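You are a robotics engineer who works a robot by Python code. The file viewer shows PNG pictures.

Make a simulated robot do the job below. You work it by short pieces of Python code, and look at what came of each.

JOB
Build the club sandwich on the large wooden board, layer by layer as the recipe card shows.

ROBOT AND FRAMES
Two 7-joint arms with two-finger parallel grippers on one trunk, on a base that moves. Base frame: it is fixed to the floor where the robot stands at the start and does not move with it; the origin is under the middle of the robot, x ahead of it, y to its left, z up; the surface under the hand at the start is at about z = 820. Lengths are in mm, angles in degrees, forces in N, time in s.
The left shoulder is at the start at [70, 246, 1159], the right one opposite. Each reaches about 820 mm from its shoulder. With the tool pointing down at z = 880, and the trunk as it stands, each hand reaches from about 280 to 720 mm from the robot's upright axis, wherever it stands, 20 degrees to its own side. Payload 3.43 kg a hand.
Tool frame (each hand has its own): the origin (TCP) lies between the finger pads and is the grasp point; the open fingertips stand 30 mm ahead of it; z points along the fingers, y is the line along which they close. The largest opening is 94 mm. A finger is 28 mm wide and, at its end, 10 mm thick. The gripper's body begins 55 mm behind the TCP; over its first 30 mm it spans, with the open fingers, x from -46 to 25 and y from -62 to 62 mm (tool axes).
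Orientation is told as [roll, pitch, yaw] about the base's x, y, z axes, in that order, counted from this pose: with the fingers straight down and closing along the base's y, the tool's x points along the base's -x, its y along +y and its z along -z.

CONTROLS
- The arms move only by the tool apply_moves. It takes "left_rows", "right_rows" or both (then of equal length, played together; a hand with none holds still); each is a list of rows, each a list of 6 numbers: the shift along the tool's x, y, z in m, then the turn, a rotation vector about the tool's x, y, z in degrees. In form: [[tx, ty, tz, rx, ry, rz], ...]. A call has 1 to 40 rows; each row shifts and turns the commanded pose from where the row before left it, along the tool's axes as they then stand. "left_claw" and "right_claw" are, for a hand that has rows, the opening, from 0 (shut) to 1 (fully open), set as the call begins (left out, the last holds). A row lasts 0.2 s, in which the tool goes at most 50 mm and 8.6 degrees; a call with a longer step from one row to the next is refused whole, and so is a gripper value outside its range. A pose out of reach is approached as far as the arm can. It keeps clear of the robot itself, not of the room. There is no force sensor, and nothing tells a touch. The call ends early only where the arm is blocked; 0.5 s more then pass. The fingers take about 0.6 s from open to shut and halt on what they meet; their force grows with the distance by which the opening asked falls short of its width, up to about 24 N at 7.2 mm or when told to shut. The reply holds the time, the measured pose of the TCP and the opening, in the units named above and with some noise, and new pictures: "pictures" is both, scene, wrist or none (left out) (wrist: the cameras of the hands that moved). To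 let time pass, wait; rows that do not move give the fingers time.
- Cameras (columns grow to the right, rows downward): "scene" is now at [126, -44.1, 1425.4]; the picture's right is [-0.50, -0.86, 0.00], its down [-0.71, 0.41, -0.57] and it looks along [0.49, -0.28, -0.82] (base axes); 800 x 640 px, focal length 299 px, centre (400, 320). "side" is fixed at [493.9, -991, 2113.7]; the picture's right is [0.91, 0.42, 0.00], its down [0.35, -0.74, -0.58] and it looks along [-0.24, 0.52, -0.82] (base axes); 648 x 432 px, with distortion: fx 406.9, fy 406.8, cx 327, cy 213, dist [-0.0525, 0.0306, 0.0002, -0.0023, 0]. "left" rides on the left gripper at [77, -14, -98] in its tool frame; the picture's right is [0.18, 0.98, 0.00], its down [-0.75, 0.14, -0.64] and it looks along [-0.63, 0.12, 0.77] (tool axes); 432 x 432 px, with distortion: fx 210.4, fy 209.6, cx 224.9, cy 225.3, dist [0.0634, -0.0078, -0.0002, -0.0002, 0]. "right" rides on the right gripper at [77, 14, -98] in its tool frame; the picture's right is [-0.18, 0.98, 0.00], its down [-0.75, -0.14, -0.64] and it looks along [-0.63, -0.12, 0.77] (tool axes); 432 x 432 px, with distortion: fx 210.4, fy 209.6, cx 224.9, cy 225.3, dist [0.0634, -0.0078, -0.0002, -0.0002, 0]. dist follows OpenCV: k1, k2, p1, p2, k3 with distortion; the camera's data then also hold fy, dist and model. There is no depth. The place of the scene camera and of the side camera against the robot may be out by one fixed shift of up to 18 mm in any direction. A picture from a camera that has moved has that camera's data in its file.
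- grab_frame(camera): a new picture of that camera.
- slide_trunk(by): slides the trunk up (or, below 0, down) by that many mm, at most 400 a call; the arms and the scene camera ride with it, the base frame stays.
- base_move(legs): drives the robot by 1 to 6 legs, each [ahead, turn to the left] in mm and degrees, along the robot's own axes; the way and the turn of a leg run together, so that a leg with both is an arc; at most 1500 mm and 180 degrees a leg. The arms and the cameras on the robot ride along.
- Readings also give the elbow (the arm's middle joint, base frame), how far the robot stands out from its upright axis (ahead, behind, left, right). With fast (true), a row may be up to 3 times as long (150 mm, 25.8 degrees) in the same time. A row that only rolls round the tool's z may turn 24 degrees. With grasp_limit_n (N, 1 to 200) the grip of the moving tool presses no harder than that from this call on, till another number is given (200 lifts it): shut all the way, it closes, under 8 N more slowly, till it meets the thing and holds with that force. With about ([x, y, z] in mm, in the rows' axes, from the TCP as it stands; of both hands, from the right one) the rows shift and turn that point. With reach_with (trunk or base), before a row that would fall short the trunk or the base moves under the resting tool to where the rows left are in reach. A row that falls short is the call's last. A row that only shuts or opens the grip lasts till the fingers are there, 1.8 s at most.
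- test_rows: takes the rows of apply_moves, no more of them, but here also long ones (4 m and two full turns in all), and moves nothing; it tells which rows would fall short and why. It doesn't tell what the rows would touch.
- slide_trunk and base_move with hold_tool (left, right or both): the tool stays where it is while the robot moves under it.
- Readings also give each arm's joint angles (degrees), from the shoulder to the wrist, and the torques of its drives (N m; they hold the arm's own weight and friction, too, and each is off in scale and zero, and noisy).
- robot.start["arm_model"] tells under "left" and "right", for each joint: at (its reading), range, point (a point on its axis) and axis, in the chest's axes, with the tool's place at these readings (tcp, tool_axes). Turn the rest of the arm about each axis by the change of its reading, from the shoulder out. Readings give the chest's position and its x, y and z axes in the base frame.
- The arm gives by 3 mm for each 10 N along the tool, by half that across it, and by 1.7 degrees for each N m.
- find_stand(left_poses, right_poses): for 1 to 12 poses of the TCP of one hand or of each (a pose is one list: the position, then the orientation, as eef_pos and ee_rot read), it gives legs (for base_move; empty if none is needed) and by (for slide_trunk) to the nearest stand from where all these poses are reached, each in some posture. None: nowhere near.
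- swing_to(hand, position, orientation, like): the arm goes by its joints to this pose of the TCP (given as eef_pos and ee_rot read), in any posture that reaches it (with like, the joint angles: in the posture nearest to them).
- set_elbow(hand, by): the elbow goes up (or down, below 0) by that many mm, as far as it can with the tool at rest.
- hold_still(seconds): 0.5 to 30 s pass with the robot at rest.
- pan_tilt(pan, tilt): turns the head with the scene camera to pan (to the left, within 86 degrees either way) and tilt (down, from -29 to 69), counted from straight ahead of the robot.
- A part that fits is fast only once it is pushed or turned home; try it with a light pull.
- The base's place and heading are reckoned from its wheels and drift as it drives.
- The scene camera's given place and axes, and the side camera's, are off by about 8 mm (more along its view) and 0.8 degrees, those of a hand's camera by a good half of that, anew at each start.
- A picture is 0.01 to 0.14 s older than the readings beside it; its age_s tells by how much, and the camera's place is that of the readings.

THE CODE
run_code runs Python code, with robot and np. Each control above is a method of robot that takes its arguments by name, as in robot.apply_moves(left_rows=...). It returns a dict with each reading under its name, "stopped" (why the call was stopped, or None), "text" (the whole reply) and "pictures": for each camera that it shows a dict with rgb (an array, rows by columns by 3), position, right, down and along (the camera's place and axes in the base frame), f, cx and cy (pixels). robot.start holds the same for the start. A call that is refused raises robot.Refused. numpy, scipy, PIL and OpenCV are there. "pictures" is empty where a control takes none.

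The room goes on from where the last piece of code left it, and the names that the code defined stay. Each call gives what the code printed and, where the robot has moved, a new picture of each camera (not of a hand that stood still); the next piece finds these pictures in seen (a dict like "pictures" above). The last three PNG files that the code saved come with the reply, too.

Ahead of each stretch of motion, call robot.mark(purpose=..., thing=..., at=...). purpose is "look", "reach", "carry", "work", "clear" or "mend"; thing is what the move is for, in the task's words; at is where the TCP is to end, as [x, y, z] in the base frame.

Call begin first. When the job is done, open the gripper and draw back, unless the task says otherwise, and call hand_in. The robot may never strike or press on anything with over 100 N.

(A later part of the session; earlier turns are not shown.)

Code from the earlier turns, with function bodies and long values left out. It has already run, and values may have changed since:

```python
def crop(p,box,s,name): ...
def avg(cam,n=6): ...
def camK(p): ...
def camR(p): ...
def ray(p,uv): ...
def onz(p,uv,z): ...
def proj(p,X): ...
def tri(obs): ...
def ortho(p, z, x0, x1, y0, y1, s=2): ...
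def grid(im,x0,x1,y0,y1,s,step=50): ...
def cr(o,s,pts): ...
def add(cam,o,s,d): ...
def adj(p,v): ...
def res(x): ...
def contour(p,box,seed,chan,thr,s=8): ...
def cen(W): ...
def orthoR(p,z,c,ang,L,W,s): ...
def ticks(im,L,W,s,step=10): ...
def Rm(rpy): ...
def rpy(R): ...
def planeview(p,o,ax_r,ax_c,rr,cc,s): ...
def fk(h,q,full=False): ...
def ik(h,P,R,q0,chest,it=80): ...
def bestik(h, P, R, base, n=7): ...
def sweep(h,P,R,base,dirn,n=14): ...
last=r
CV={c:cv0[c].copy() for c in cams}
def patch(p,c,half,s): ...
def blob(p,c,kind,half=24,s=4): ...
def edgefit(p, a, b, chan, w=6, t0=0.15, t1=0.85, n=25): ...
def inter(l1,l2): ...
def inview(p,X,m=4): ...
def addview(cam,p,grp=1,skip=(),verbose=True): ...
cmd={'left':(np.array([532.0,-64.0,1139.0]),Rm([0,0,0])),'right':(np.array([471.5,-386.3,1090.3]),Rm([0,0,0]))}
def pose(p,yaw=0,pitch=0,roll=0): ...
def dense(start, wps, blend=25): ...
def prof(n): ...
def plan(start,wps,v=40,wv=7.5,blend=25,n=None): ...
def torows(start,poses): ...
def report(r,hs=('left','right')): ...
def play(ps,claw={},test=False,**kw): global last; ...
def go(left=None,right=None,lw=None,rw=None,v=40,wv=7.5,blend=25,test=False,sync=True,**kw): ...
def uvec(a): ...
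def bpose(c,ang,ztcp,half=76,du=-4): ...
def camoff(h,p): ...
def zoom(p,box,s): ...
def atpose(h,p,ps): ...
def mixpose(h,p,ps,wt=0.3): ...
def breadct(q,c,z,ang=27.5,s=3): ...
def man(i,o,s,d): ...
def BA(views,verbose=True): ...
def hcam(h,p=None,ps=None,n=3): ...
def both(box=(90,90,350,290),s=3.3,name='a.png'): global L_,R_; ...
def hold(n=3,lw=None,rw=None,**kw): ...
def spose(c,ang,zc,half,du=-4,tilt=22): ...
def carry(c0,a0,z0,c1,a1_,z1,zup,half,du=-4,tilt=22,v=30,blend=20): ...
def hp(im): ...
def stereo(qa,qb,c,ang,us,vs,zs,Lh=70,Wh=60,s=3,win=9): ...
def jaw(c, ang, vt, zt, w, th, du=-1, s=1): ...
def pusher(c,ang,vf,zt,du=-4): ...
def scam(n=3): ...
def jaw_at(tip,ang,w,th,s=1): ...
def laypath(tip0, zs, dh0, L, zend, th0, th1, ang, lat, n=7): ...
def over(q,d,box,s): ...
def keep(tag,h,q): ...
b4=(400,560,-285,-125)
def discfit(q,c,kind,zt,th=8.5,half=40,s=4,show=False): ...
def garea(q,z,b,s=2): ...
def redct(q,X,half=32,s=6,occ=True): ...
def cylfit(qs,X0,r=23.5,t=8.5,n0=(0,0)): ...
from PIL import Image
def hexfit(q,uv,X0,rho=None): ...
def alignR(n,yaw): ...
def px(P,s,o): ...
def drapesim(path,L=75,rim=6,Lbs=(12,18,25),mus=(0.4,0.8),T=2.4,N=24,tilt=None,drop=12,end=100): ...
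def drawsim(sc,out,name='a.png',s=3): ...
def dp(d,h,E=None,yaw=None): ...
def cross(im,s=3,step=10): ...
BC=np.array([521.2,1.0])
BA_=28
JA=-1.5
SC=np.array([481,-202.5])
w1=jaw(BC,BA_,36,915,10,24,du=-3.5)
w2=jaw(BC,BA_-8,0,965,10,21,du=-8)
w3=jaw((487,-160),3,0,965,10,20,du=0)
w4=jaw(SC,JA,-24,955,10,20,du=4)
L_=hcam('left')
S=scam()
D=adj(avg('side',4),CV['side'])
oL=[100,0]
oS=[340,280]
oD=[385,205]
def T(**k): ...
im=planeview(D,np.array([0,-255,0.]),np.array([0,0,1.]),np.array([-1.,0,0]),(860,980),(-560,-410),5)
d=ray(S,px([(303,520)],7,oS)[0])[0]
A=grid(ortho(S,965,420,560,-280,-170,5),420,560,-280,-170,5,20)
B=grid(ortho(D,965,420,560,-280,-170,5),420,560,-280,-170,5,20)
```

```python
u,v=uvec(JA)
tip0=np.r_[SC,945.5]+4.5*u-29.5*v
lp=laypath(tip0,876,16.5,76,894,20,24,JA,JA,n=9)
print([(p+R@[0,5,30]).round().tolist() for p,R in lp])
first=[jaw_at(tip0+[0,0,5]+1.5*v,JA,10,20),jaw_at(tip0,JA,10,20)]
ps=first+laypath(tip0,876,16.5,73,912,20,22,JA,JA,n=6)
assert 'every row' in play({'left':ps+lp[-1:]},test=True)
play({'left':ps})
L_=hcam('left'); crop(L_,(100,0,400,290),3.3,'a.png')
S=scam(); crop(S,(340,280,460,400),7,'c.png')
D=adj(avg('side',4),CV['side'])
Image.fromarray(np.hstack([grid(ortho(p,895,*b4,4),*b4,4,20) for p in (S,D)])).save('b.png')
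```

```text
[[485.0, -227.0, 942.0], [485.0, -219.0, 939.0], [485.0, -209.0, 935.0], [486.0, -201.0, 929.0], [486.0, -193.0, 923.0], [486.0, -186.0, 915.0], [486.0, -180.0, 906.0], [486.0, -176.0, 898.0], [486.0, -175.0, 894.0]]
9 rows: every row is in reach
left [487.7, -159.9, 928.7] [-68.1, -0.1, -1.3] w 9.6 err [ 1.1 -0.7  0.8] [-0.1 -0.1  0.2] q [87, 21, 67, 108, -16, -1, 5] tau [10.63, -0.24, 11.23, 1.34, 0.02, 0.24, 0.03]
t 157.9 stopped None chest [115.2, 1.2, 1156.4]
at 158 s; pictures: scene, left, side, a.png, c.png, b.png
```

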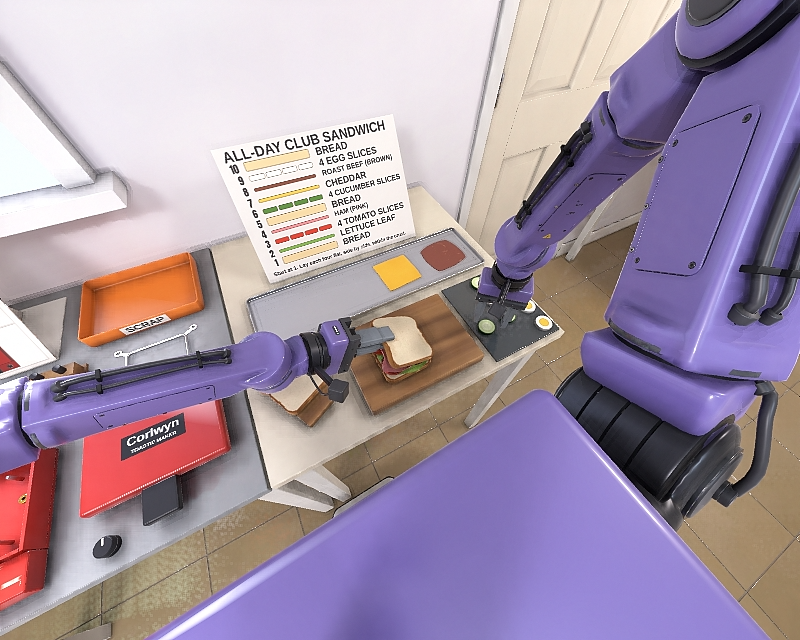

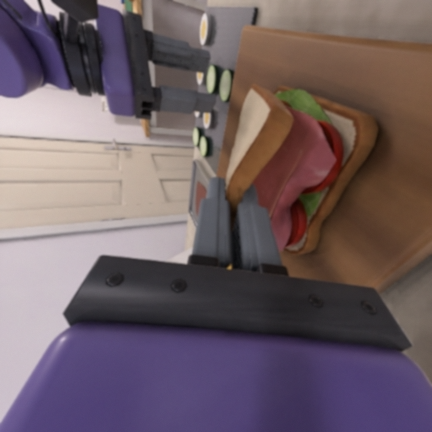

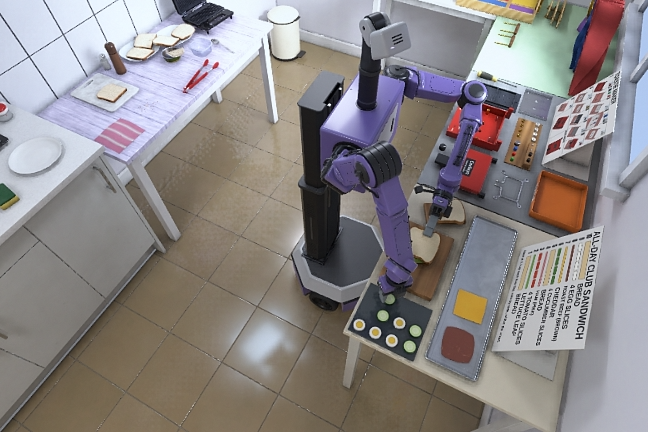

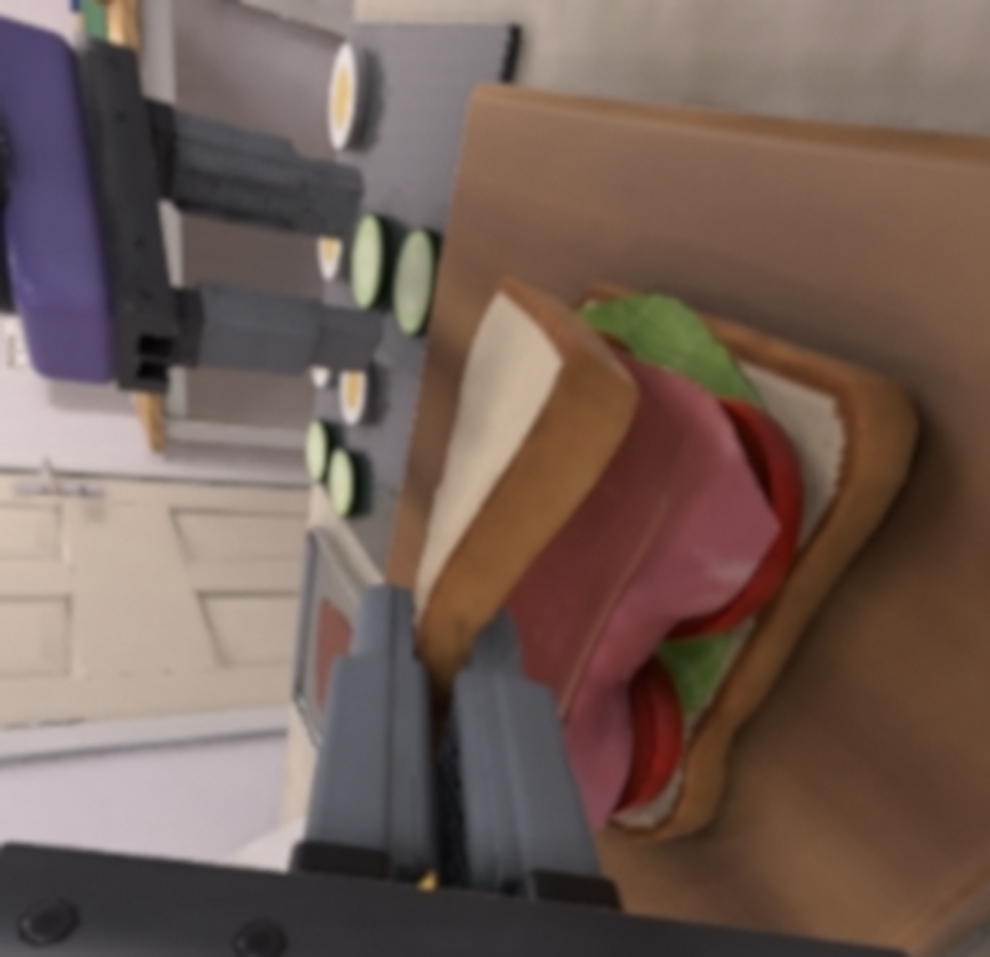

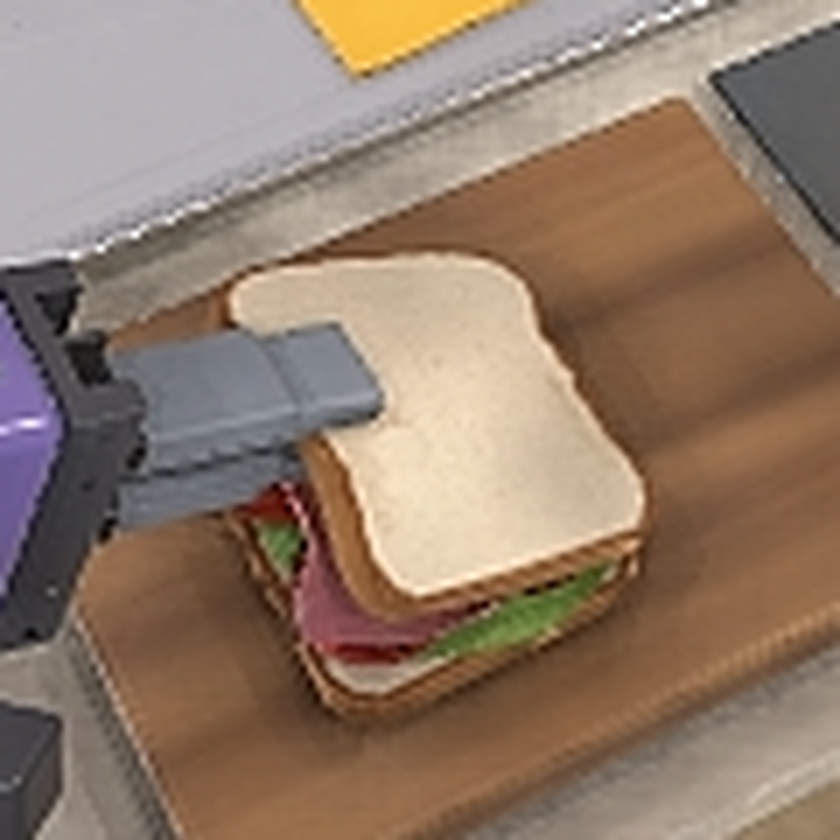

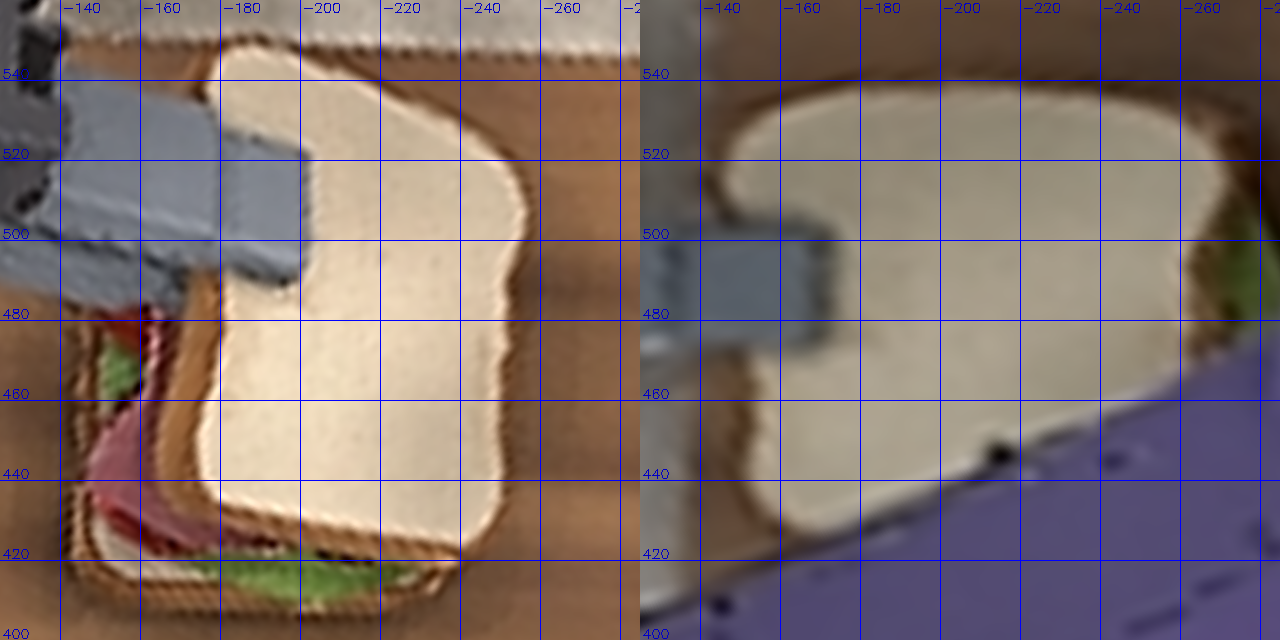

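```python
tipE=lp[-1][0]+lp[-1][1]@[0,5,30]-[0.7,0,0]
play({'left':[jaw_at(tipE+[0,-5.5,12.5],JA,10,22.7),jaw_at(tipE+[0,-1.5,4],JA,10,23.6),jaw_at(tipE,JA,10,24)]})
L_=hcam('left',n=2); crop(L_,(150,20,400,290),3.3,'a.png')
robot.mark(purpose='clear',thing='bread',at=[480,-110,930])
play({'left':[jaw_at(tipE+[0,0,0.5],JA,20,24),jaw_at(tipE,JA,20,24)]},{'left':20},grasp_limit_n=200)
L_=hcam('left',n=2); crop(L_,(150,20,400,290),3.3,'b.png')
```

```text
left [487.5, -149.4, 911.5] [-66.1, 0.0, -1.4] w 9.6 err [1.3 0.  0.7] [-0.1  0.   0.1] q [87, 22, 65, 109, -16, -1, 5] tau [10.53, -0.27, 10.56, 1.93, -0.03, 0.17, 0.02]
t 158.9 stopped None chest [115.2, 1.2, 1156.4]
left [487.6, -151.1, 915.4] [-66.1, 0.0, -1.4] w 20.3 err [1.5 0.4 0.1] [-0.1  0.   0.1] q [88, 21, 65, 109, -16, -1, 5] tau [10.29, 0.06, 10.84, 1.59, -0.04, 0.21, 0.02]
t 159.6 stopped None chest [115.2, 1.2, 1156.4]
at 160 s; pictures: scene, left, side, a.png, b.png
```

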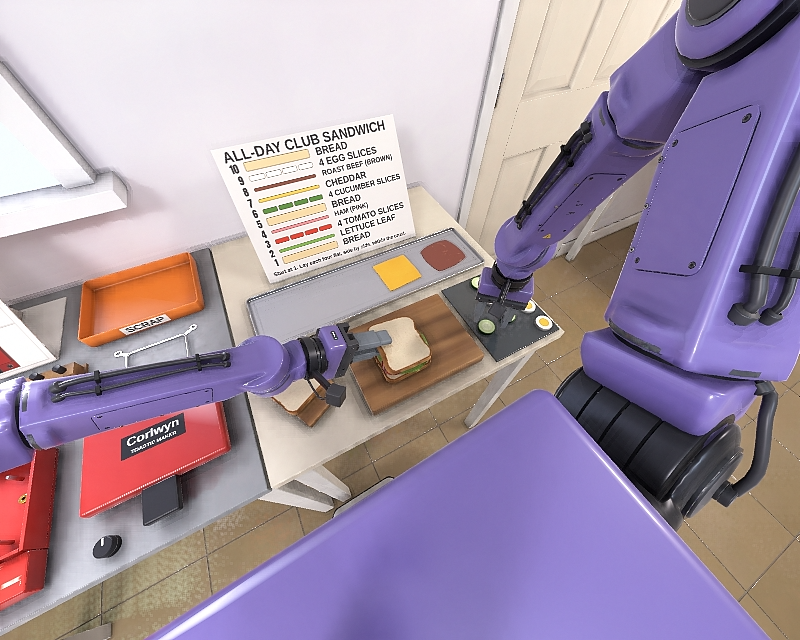

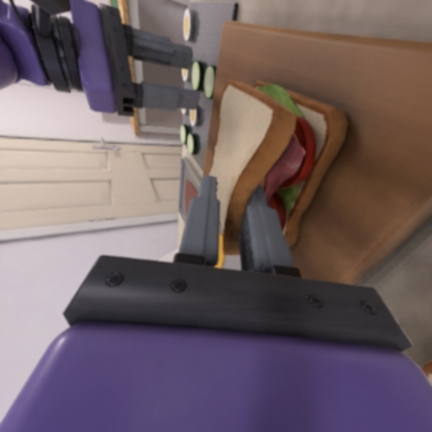

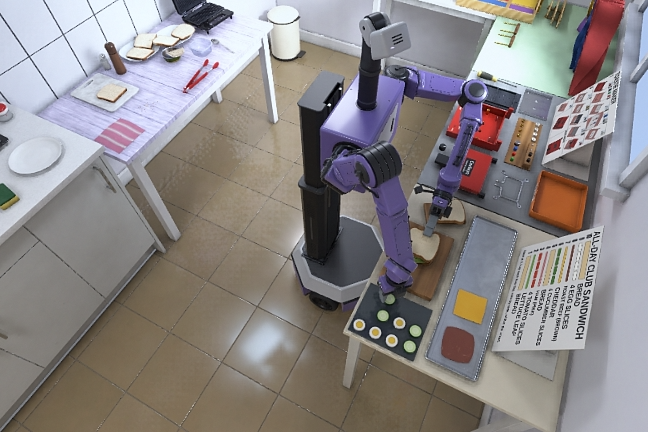

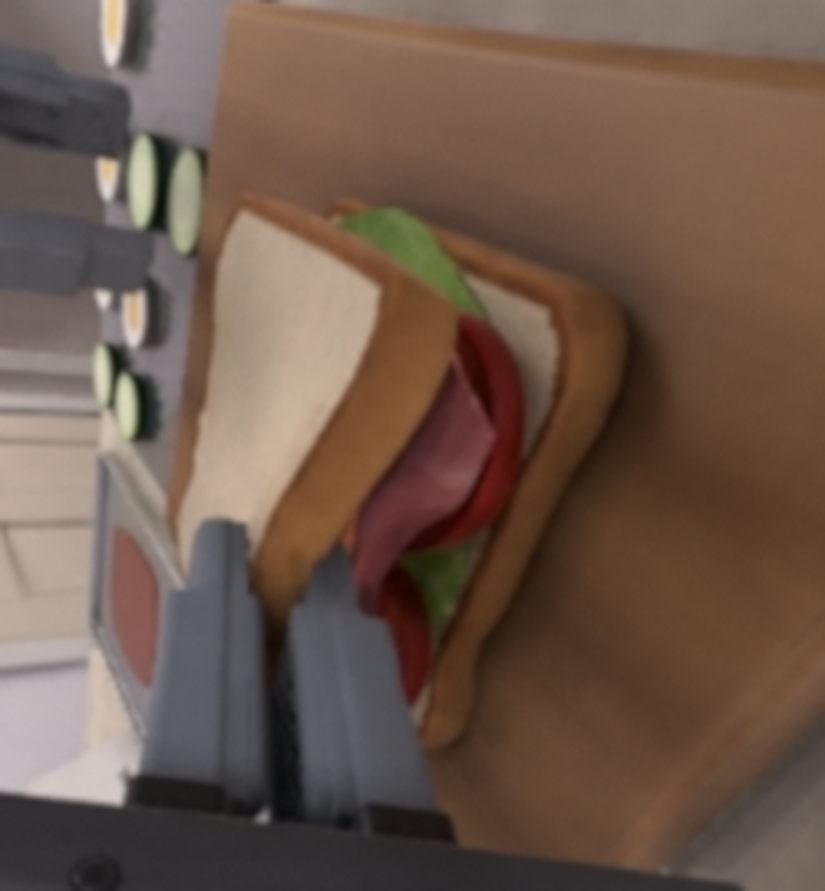

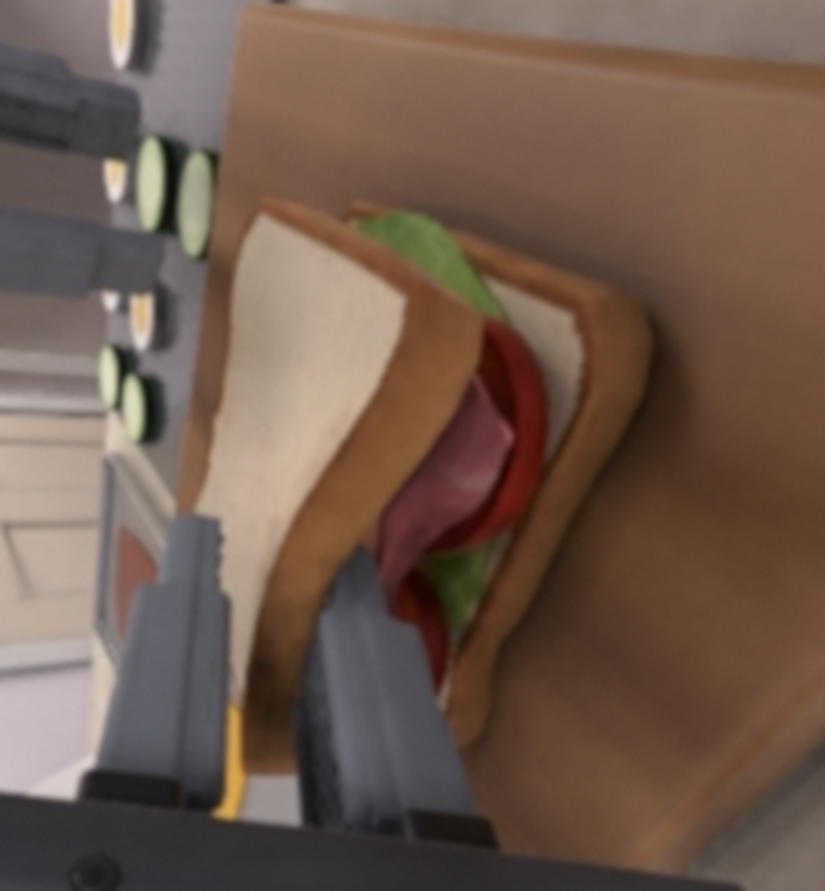

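```python
o1=jaw_at(tipE+34*v+[0,0,-0.5],JA,24,35); o2=jaw_at(tipE+52*v+[0,0,12],JA+4,24,42); o3=jaw_at([495,-30,905],14,24,46); o4=jaw((534,9),28,66,880,24,46)
ps=plan(cmd['left'],[o1],v=11,wv=4); ps+=plan(o1,[o2,o3,o4],v=38,blend=30)
assert 'every row' in play({'left':ps},test=True)
robot.mark(purpose='clear',thing='bread',at=o4[0].round().tolist())
play({'left':ps},{'left':24})
S=scam(4); crop(S,(340,290,460,400),7,'c.png')
D=adj(avg('side',4),CV['side'])
Image.fromarray(np.hstack([grid(ortho(p,888,*b4,4),*b4,4,20) for p in (S,D)])).save('b.png')
```

```text
12 rows: every row is in reach
left [497.8, 76.8, 909.4] [-43.9, 0.1, 28.1] w 23.5 err [ 1.4 -0.8 -0.5] [0.  0.1 0.1] q [133, 36, 23, 139, -8, 17, 13] tau [8.38, -2.05, 6.65, -0.92, -0.25, 0.14, 0.03]
t 162.6 stopped None chest [115.3, 1.3, 1156.4]
at 163 s; pictures: scene, left, side, c.png, b.png
```

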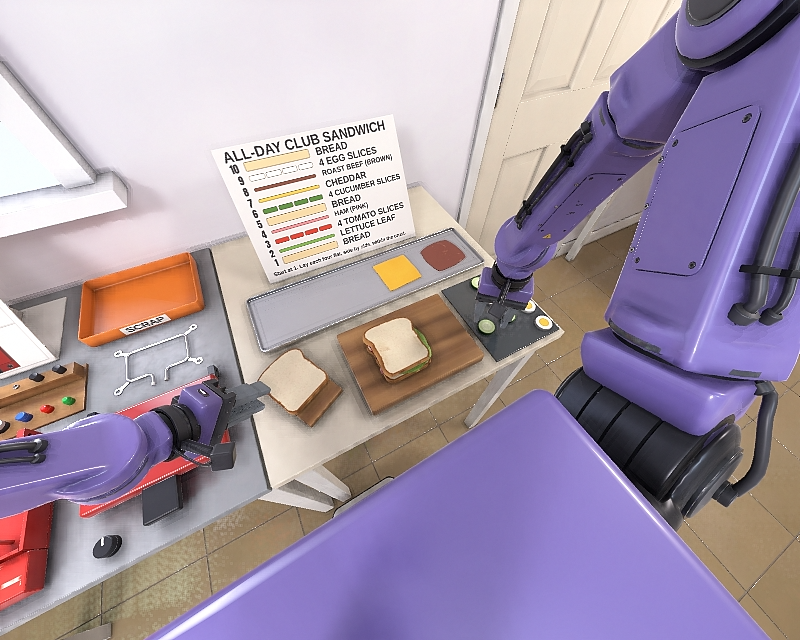

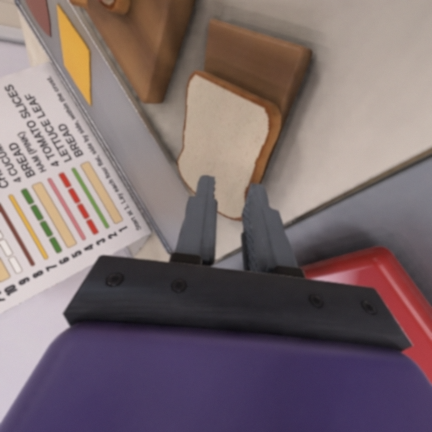

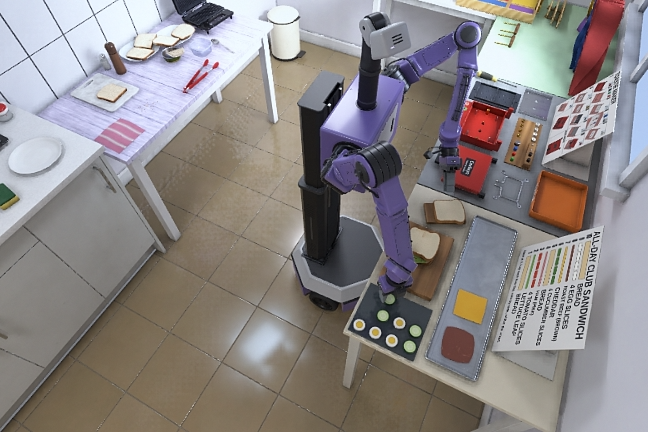

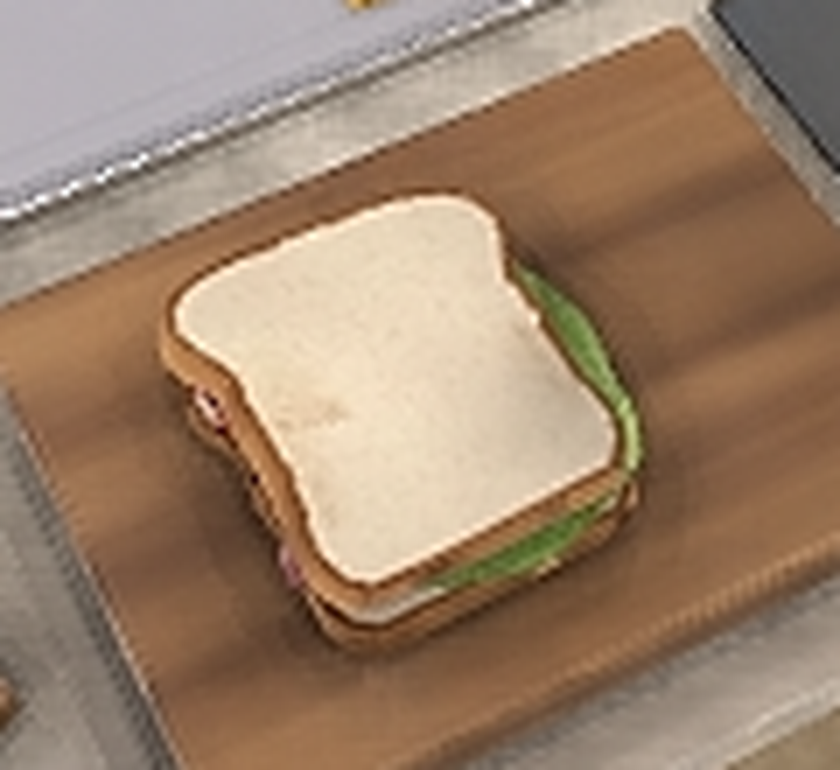

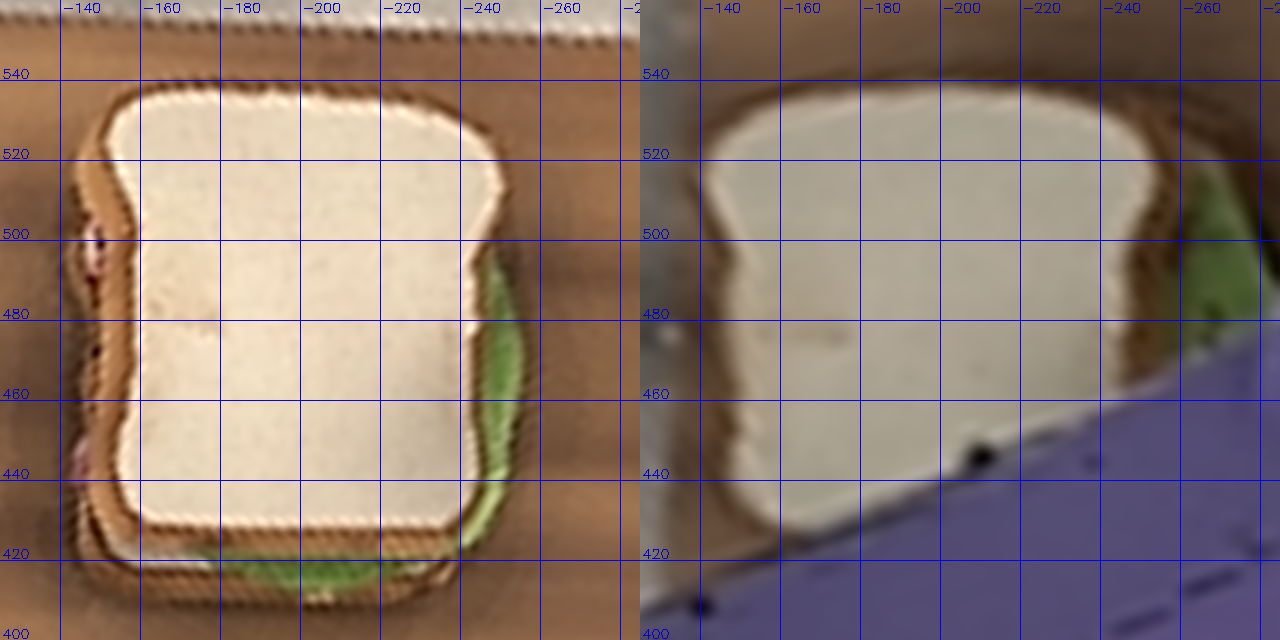

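```python
q=hcam('right',n=3); f=discfit(q,(446.4,-418),'c',832); print(f)
for c in [(447.7,-481.8)]: print(discfit(q,c,'c',832))
pk=f[0][:2]
robot.mark(purpose='reach',thing='cucumber slice',at=[*pk,857.3])
go(right=[pose((*pk,857.3),-45)],v=18)
play({'right':[cmd['right']]},{'right':0},grasp_limit_n=4)
assert 36<last['right_grip_width']<43
robot.mark(purpose='carry',thing='cucumber slice',at=[507.5,-177,922])
wp=[pose((*pk,930),-45),pose((490,-290,960),-45),pose((507.5,-177,958),-45),pose((507.5,-177,945),-45)]
assert 'every row' in go(right=wp,v=42,test=True)
go(right=wp,v=42)
q=hcam('right',n=4); S=scam(3)
crop(q,(70,40,340,290),3.6,'a.png')
```

```text
(array([ 446.83940059, -419.14148399,   18.68301071]), np.float64(0.06694956783888806), 60)
(array([ 447.75582205, -483.64460564,   19.36033773]), np.float64(0.2091369632241431), 39)
right [446.4, -419.6, 856.4] [-0.1, 0.2, -45.4] w 48.4 err [-0.4 -0.5 -0.9] [ 0.1  0.2 -0.4] q [148, 23, -27, 127, -8, -17, 28] tau [9.01, -6.3, 1.73, -3.3, -0.01, 0.11, 0.09]
t 163.4 stopped None chest [115.5, 1.0, 1156.4]
right [446.3, -419.3, 856.4] [-0.1, 0.0, -45.3] w 38.9 err [-0.5 -0.2 -0.9] [-0.1  0.1 -0.3] q [148, 23, -27, 127, -8, -17, 28] tau [9.98, -7.09, 1.48, -2.79, 0.04, 0.08, 0.07]
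t 164.4 stopped None chest [115.2, 1.3, 1156.4]
10 rows: every row is in reach
right [508.2, -176.6, 944.9] [-0.2, 0.0, -45.3] w 38.9 err [ 0.7  0.4 -0.1] [-0.1  0.1 -0.3] q [158, -8, 10, 127, 16, -35, 61] tau [9.89, 2.7, 0.36, -4.57, 0.02, 0.15, 0.06]
t 166.9 stopped None chest [115.5, 1.2, 1156.2]
at 167 s; pictures: scene, right, side, a.png
```

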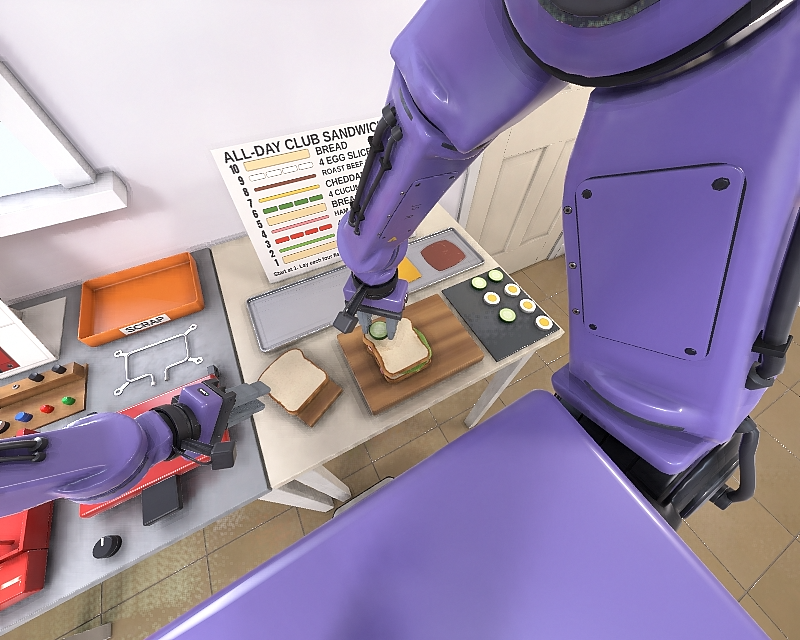

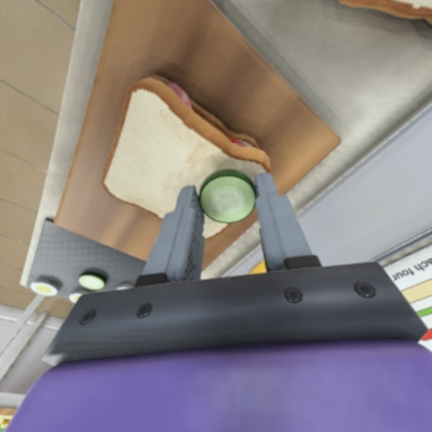

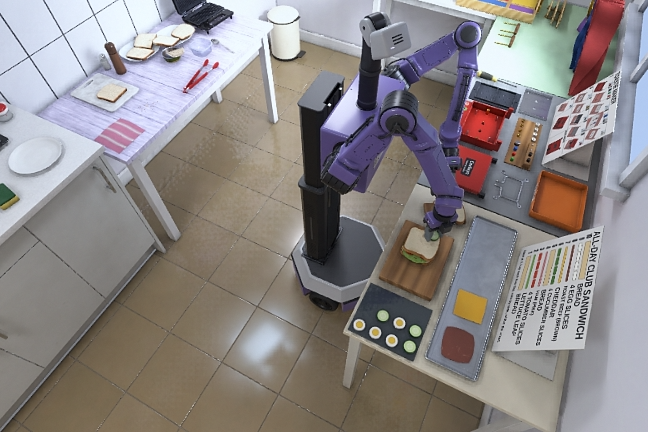

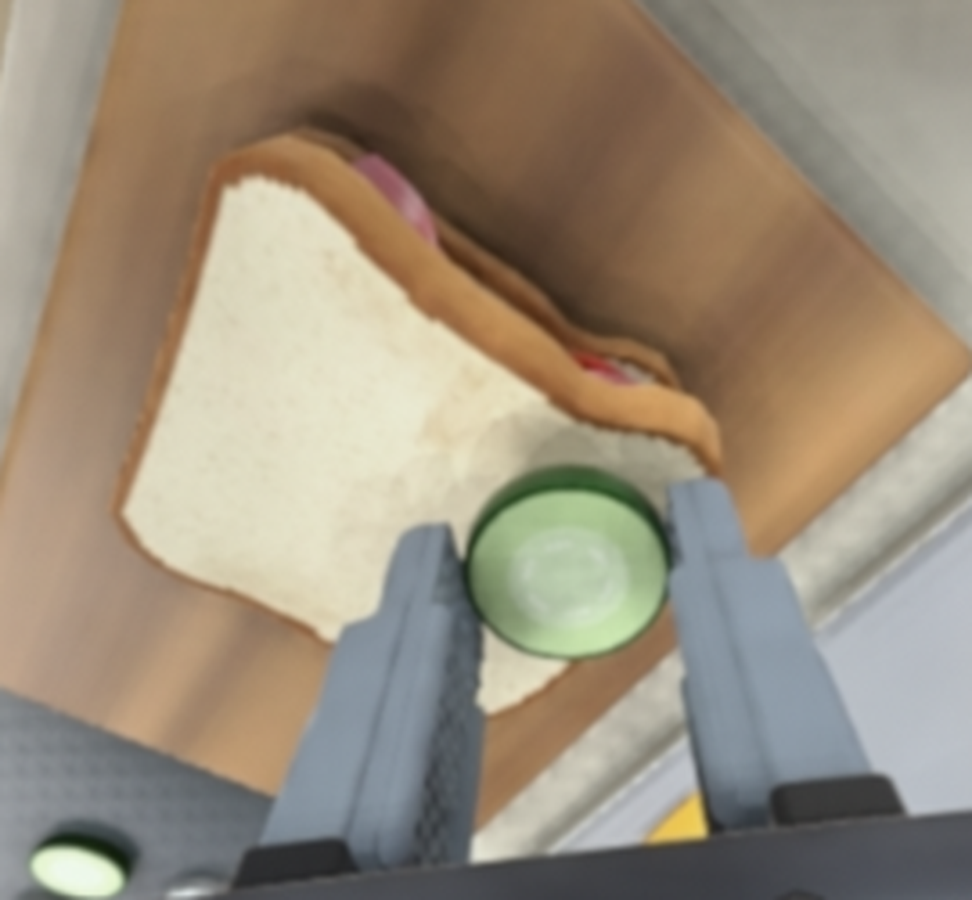

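```python
D=adj(avg('side',6),CV['side'])
Image.fromarray(np.hstack([grid(ortho(p,892,*b4,3.5),*b4,3.5,20) for p in (q,S,D)])).save('b.png')
print(q['position'],S['position'],D['position'])
stereo(q,S,(481,-200),0,[-35,-20,-5],[35,25,10,-5,-20,-35],np.arange(875,910,1.),win=7)
X0=cmd['right'][0]+[0,0,-25.3]; print(discfit(q,X0[:2],'c',X0[2]))
```

```text
[ 461.59787121 -112.52240487 1041.2433646 ] [ 228.18703209  -47.77223817 1401.53111331] [ 492.51614344 -993.50745114 2105.97930748]
u -35 ['875(0.3)', '893(0.6)', '890(0.5)', '888(0.8)', '887(0.6)', '888(0.6)']
u -20 ['899(0.7)', '895(0.4)', '891(0.6)', '890(0.6)', '890(0.5)', '887(0.7)']
u -5 ['901(0.4)', '896(0.5)', '875(0.2)', '897(0.2)', '875(0.6)', '878(0.3)']
(array([ 507.29970242, -177.10632712,   18.39950772]), np.float64(0.09222880319377325), 60)
at 167 s; pictures: b.png
```

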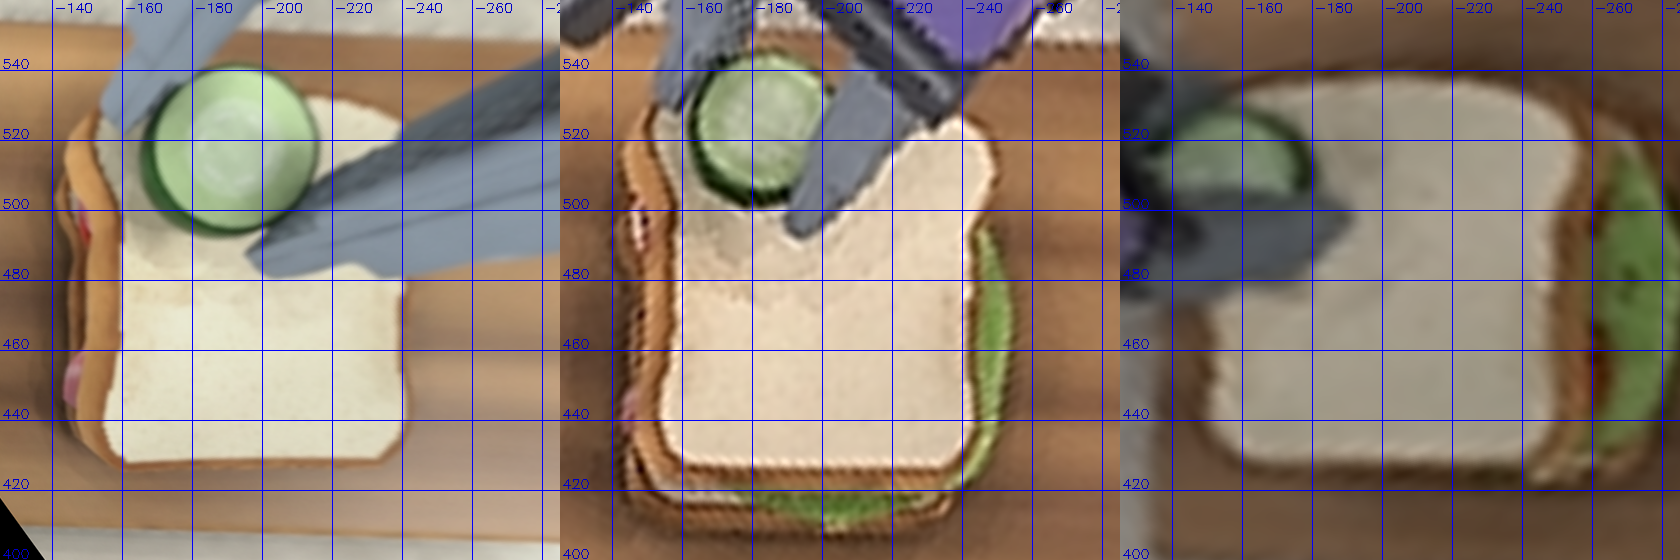

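```python
go(right=[pose((506.5,-177.2,932),-45),pose((506.5,-177.2,923),-45)],v=6,blend=2)
q=hcam('right',n=3); S=scam(3); Lq=hcam('left',n=3)
crop(q,(70,20,340,270),3.6,'a.png'); crop(S,(340,300,450,400),7,'b.png')
```

```text
right [507.3, -177.1, 922.8] [-0.1, 0.0, -45.3] w 38.9 err [ 0.8  0.1 -0.2] [-0.1  0.1 -0.3] q [154, -8, 10, 127, 15, -31, 59] tau [9.89, 1.68, 0.47, -4.37, 0.02, 0.13, 0.06]
t 168.3 stopped None chest [115.2, 1.4, 1156.2]
at 168 s; pictures: scene, right, side, a.png, b.png
```

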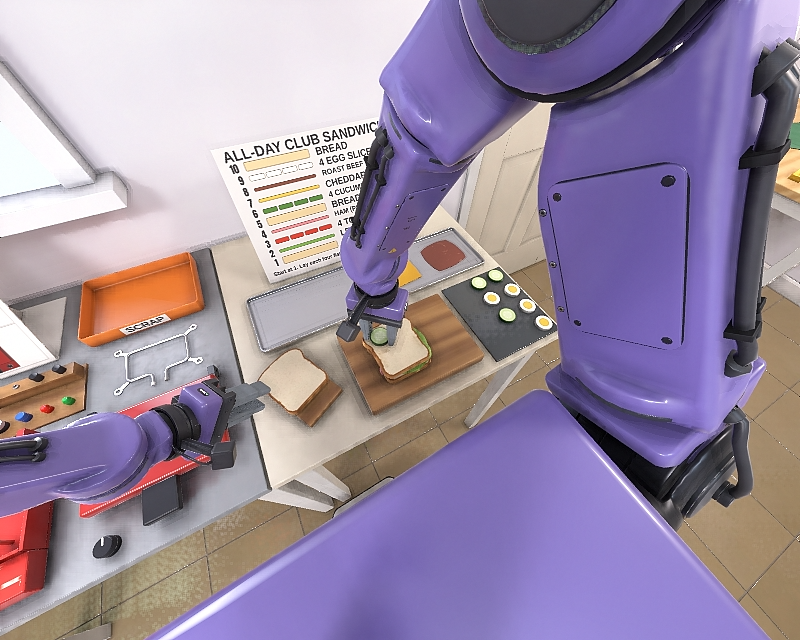

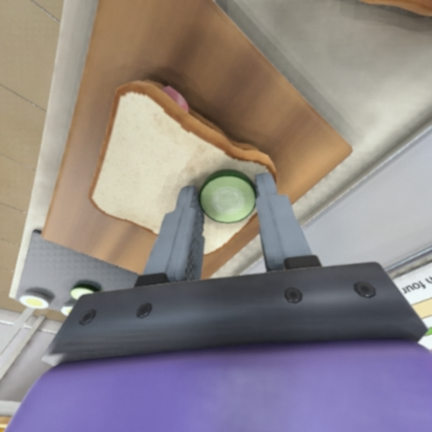

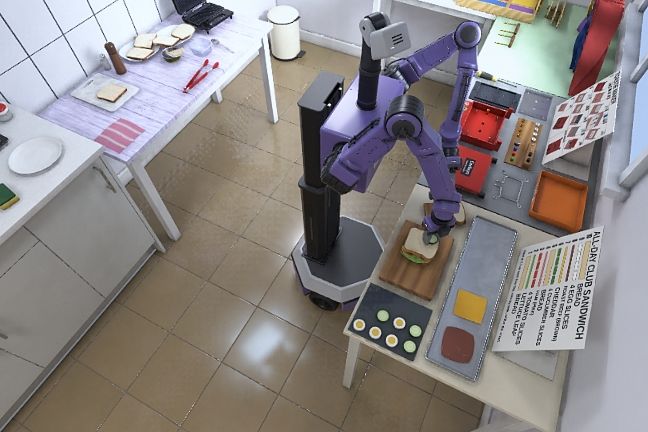

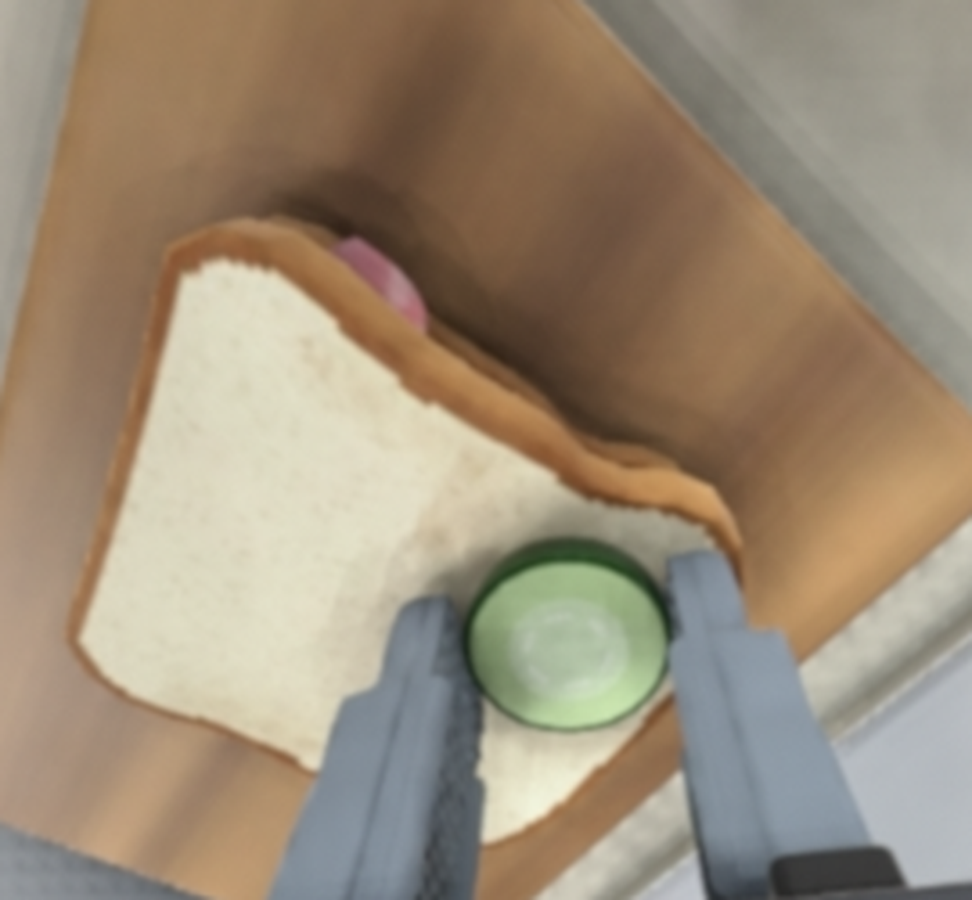

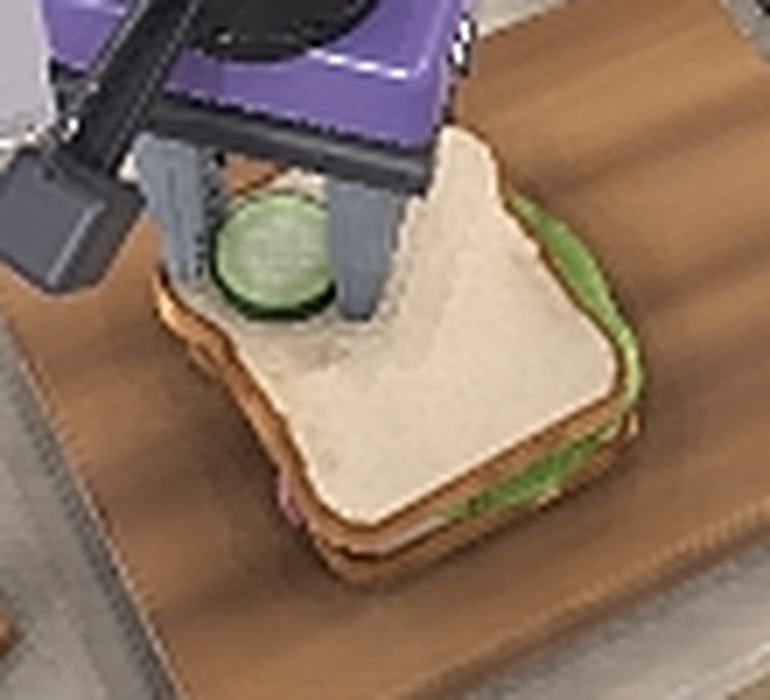

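```python
D=adj(avg('side',6),CV['side'])
Image.fromarray(np.hstack([grid(ortho(p,889,*b4,3.5),*b4,3.5,20) for p in (q,S,D)])).save('b.png')
stereo(q,S,(481,-200),0,[-35,-20,-5],[35,25,10,-5,-20,-35],np.arange(880,905,1.),win=7)
```

```text
u -35 ['892(0.5)', '890(0.4)', '890(0.7)', '888(0.7)', '888(0.6)', '888(0.5)']
u -20 ['893(0.7)', '895(0.4)', '885(0.5)', '888(0.4)', '890(0.3)', '887(0.7)']
u -5 ['894(0.5)', '894(0.6)', '904(0.5)', '880(0.1)', '904(0.0)', '899(0.2)']
at 168 s; pictures: b.png
```

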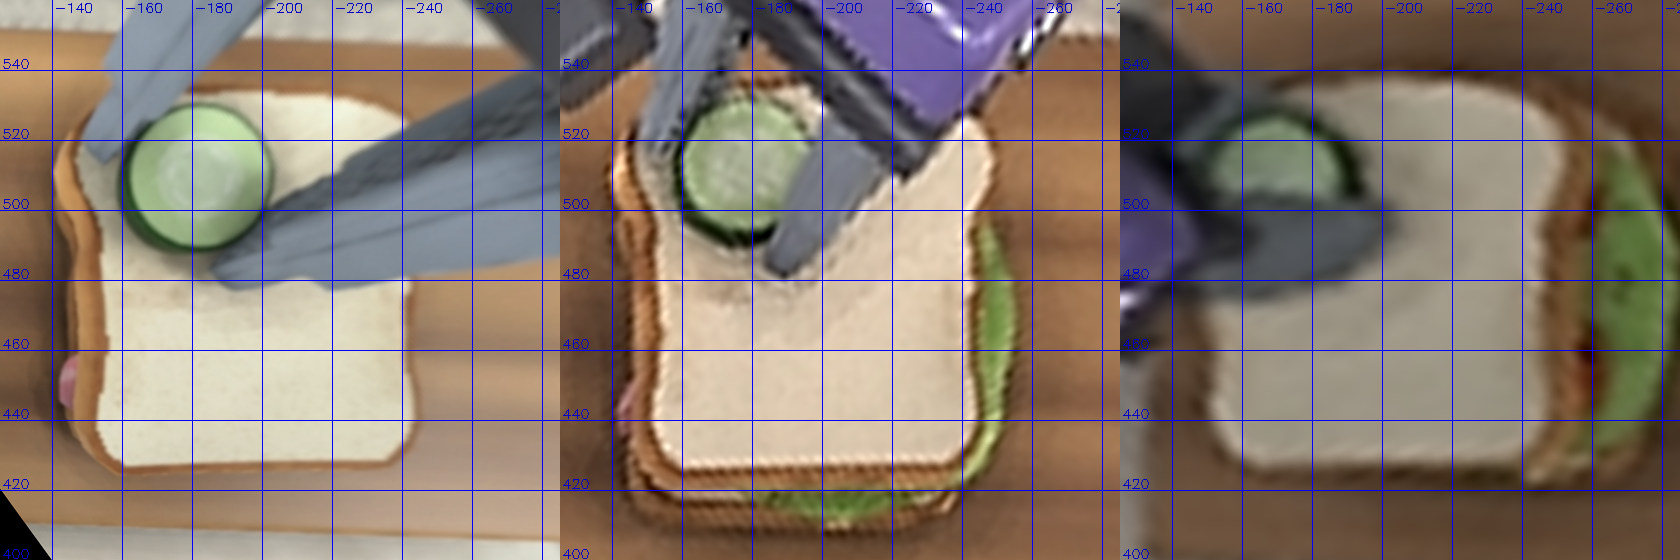

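```python
play({'right':[pose((506.5,-177.2,z),-45) for z in (921.5,920.5,920.5,922.5,924.5)]})
robot.mark(purpose='clear',thing='cucumber slice',at=[506.5,-177.2,950])
play({'right':[cmd['right']]},{'right':47},grasp_limit_n=200)
q=hcam('right',n=2); crop(q,(70,20,340,270),3.6,'a.png')
def lift_go(wp,dz=(7,19),**k):
    p,R=cmd['right']; ps=[(p+[0,0,d],R) for d in dz]; ps+=plan(ps[-1],wp,**k)
    assert 'every row' in play({'right':ps},test=True)
    return ps
c=(447.7,-483)
robot.mark(purpose='reach',thing='cucumber slice',at=[*c,857.3])
play({'right':lift_go([pose((500,-215,965),-45),pose((465,-400,950),-45),pose((*c,915),-45),pose((*c,886),-45)],v=46,blend=22)},{'right':47})
q=hcam('right',n=3); f=discfit(q,c,'c',832); print(f)
S=scam(4); D=adj(avg('side',6),CV['side']); crop(S,(340,300,450,400),7,'c.png')
Image.fromarray(np.hstack([grid(ortho(p,889,*b4,4),*b4,4,20) for p in (S,D)])).save('b.png')
```

```text
right [506.9, -177.3, 924.0] [-0.1, 0.0, -45.3] w 38.9 err [ 0.4 -0.1 -0.5] [-0.1  0.1 -0.3] q [154, -8, 10, 127, 15, -31, 59] tau [11.04, 2.69, 0.64, -4.37, 0.13, -0.04, 0.15]
t 169.7 stopped None chest [115.2, 1.4, 1156.2]
right [506.9, -177.2, 924.0] [-0.1, 0.1, -45.4] w 46.7 err [ 0.4  0.  -0.5] [ 0.   0.1 -0.4] q [154, -8, 10, 127, 15, -31, 59] tau [10.06, 1.52, 0.51, -4.47, 0.08, 0.06, 0.08]
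t 170.3 stopped None chest [115.2, 1.5, 1156.2]
11 rows: every row is in reach
right [447.9, -482.8, 886.8] [-0.1, 0.1, -45.4] w 46.7 err [0.2 0.2 0.8] [ 0.   0.1 -0.4] q [155, 28, -35, 120, -9, -28, 24] tau [8.23, -9.63, 1.89, -4.15, 0.0, 0.07, 0.09]
t 173.1 stopped None chest [115.1, 1.4, 1156.3]
(array([ 447.25435267, -481.92708921,   18.56923914]), np.float64(0.060323560912282304), 60)
at 173 s; pictures: scene, right, side, a.png, c.png, b.png
```

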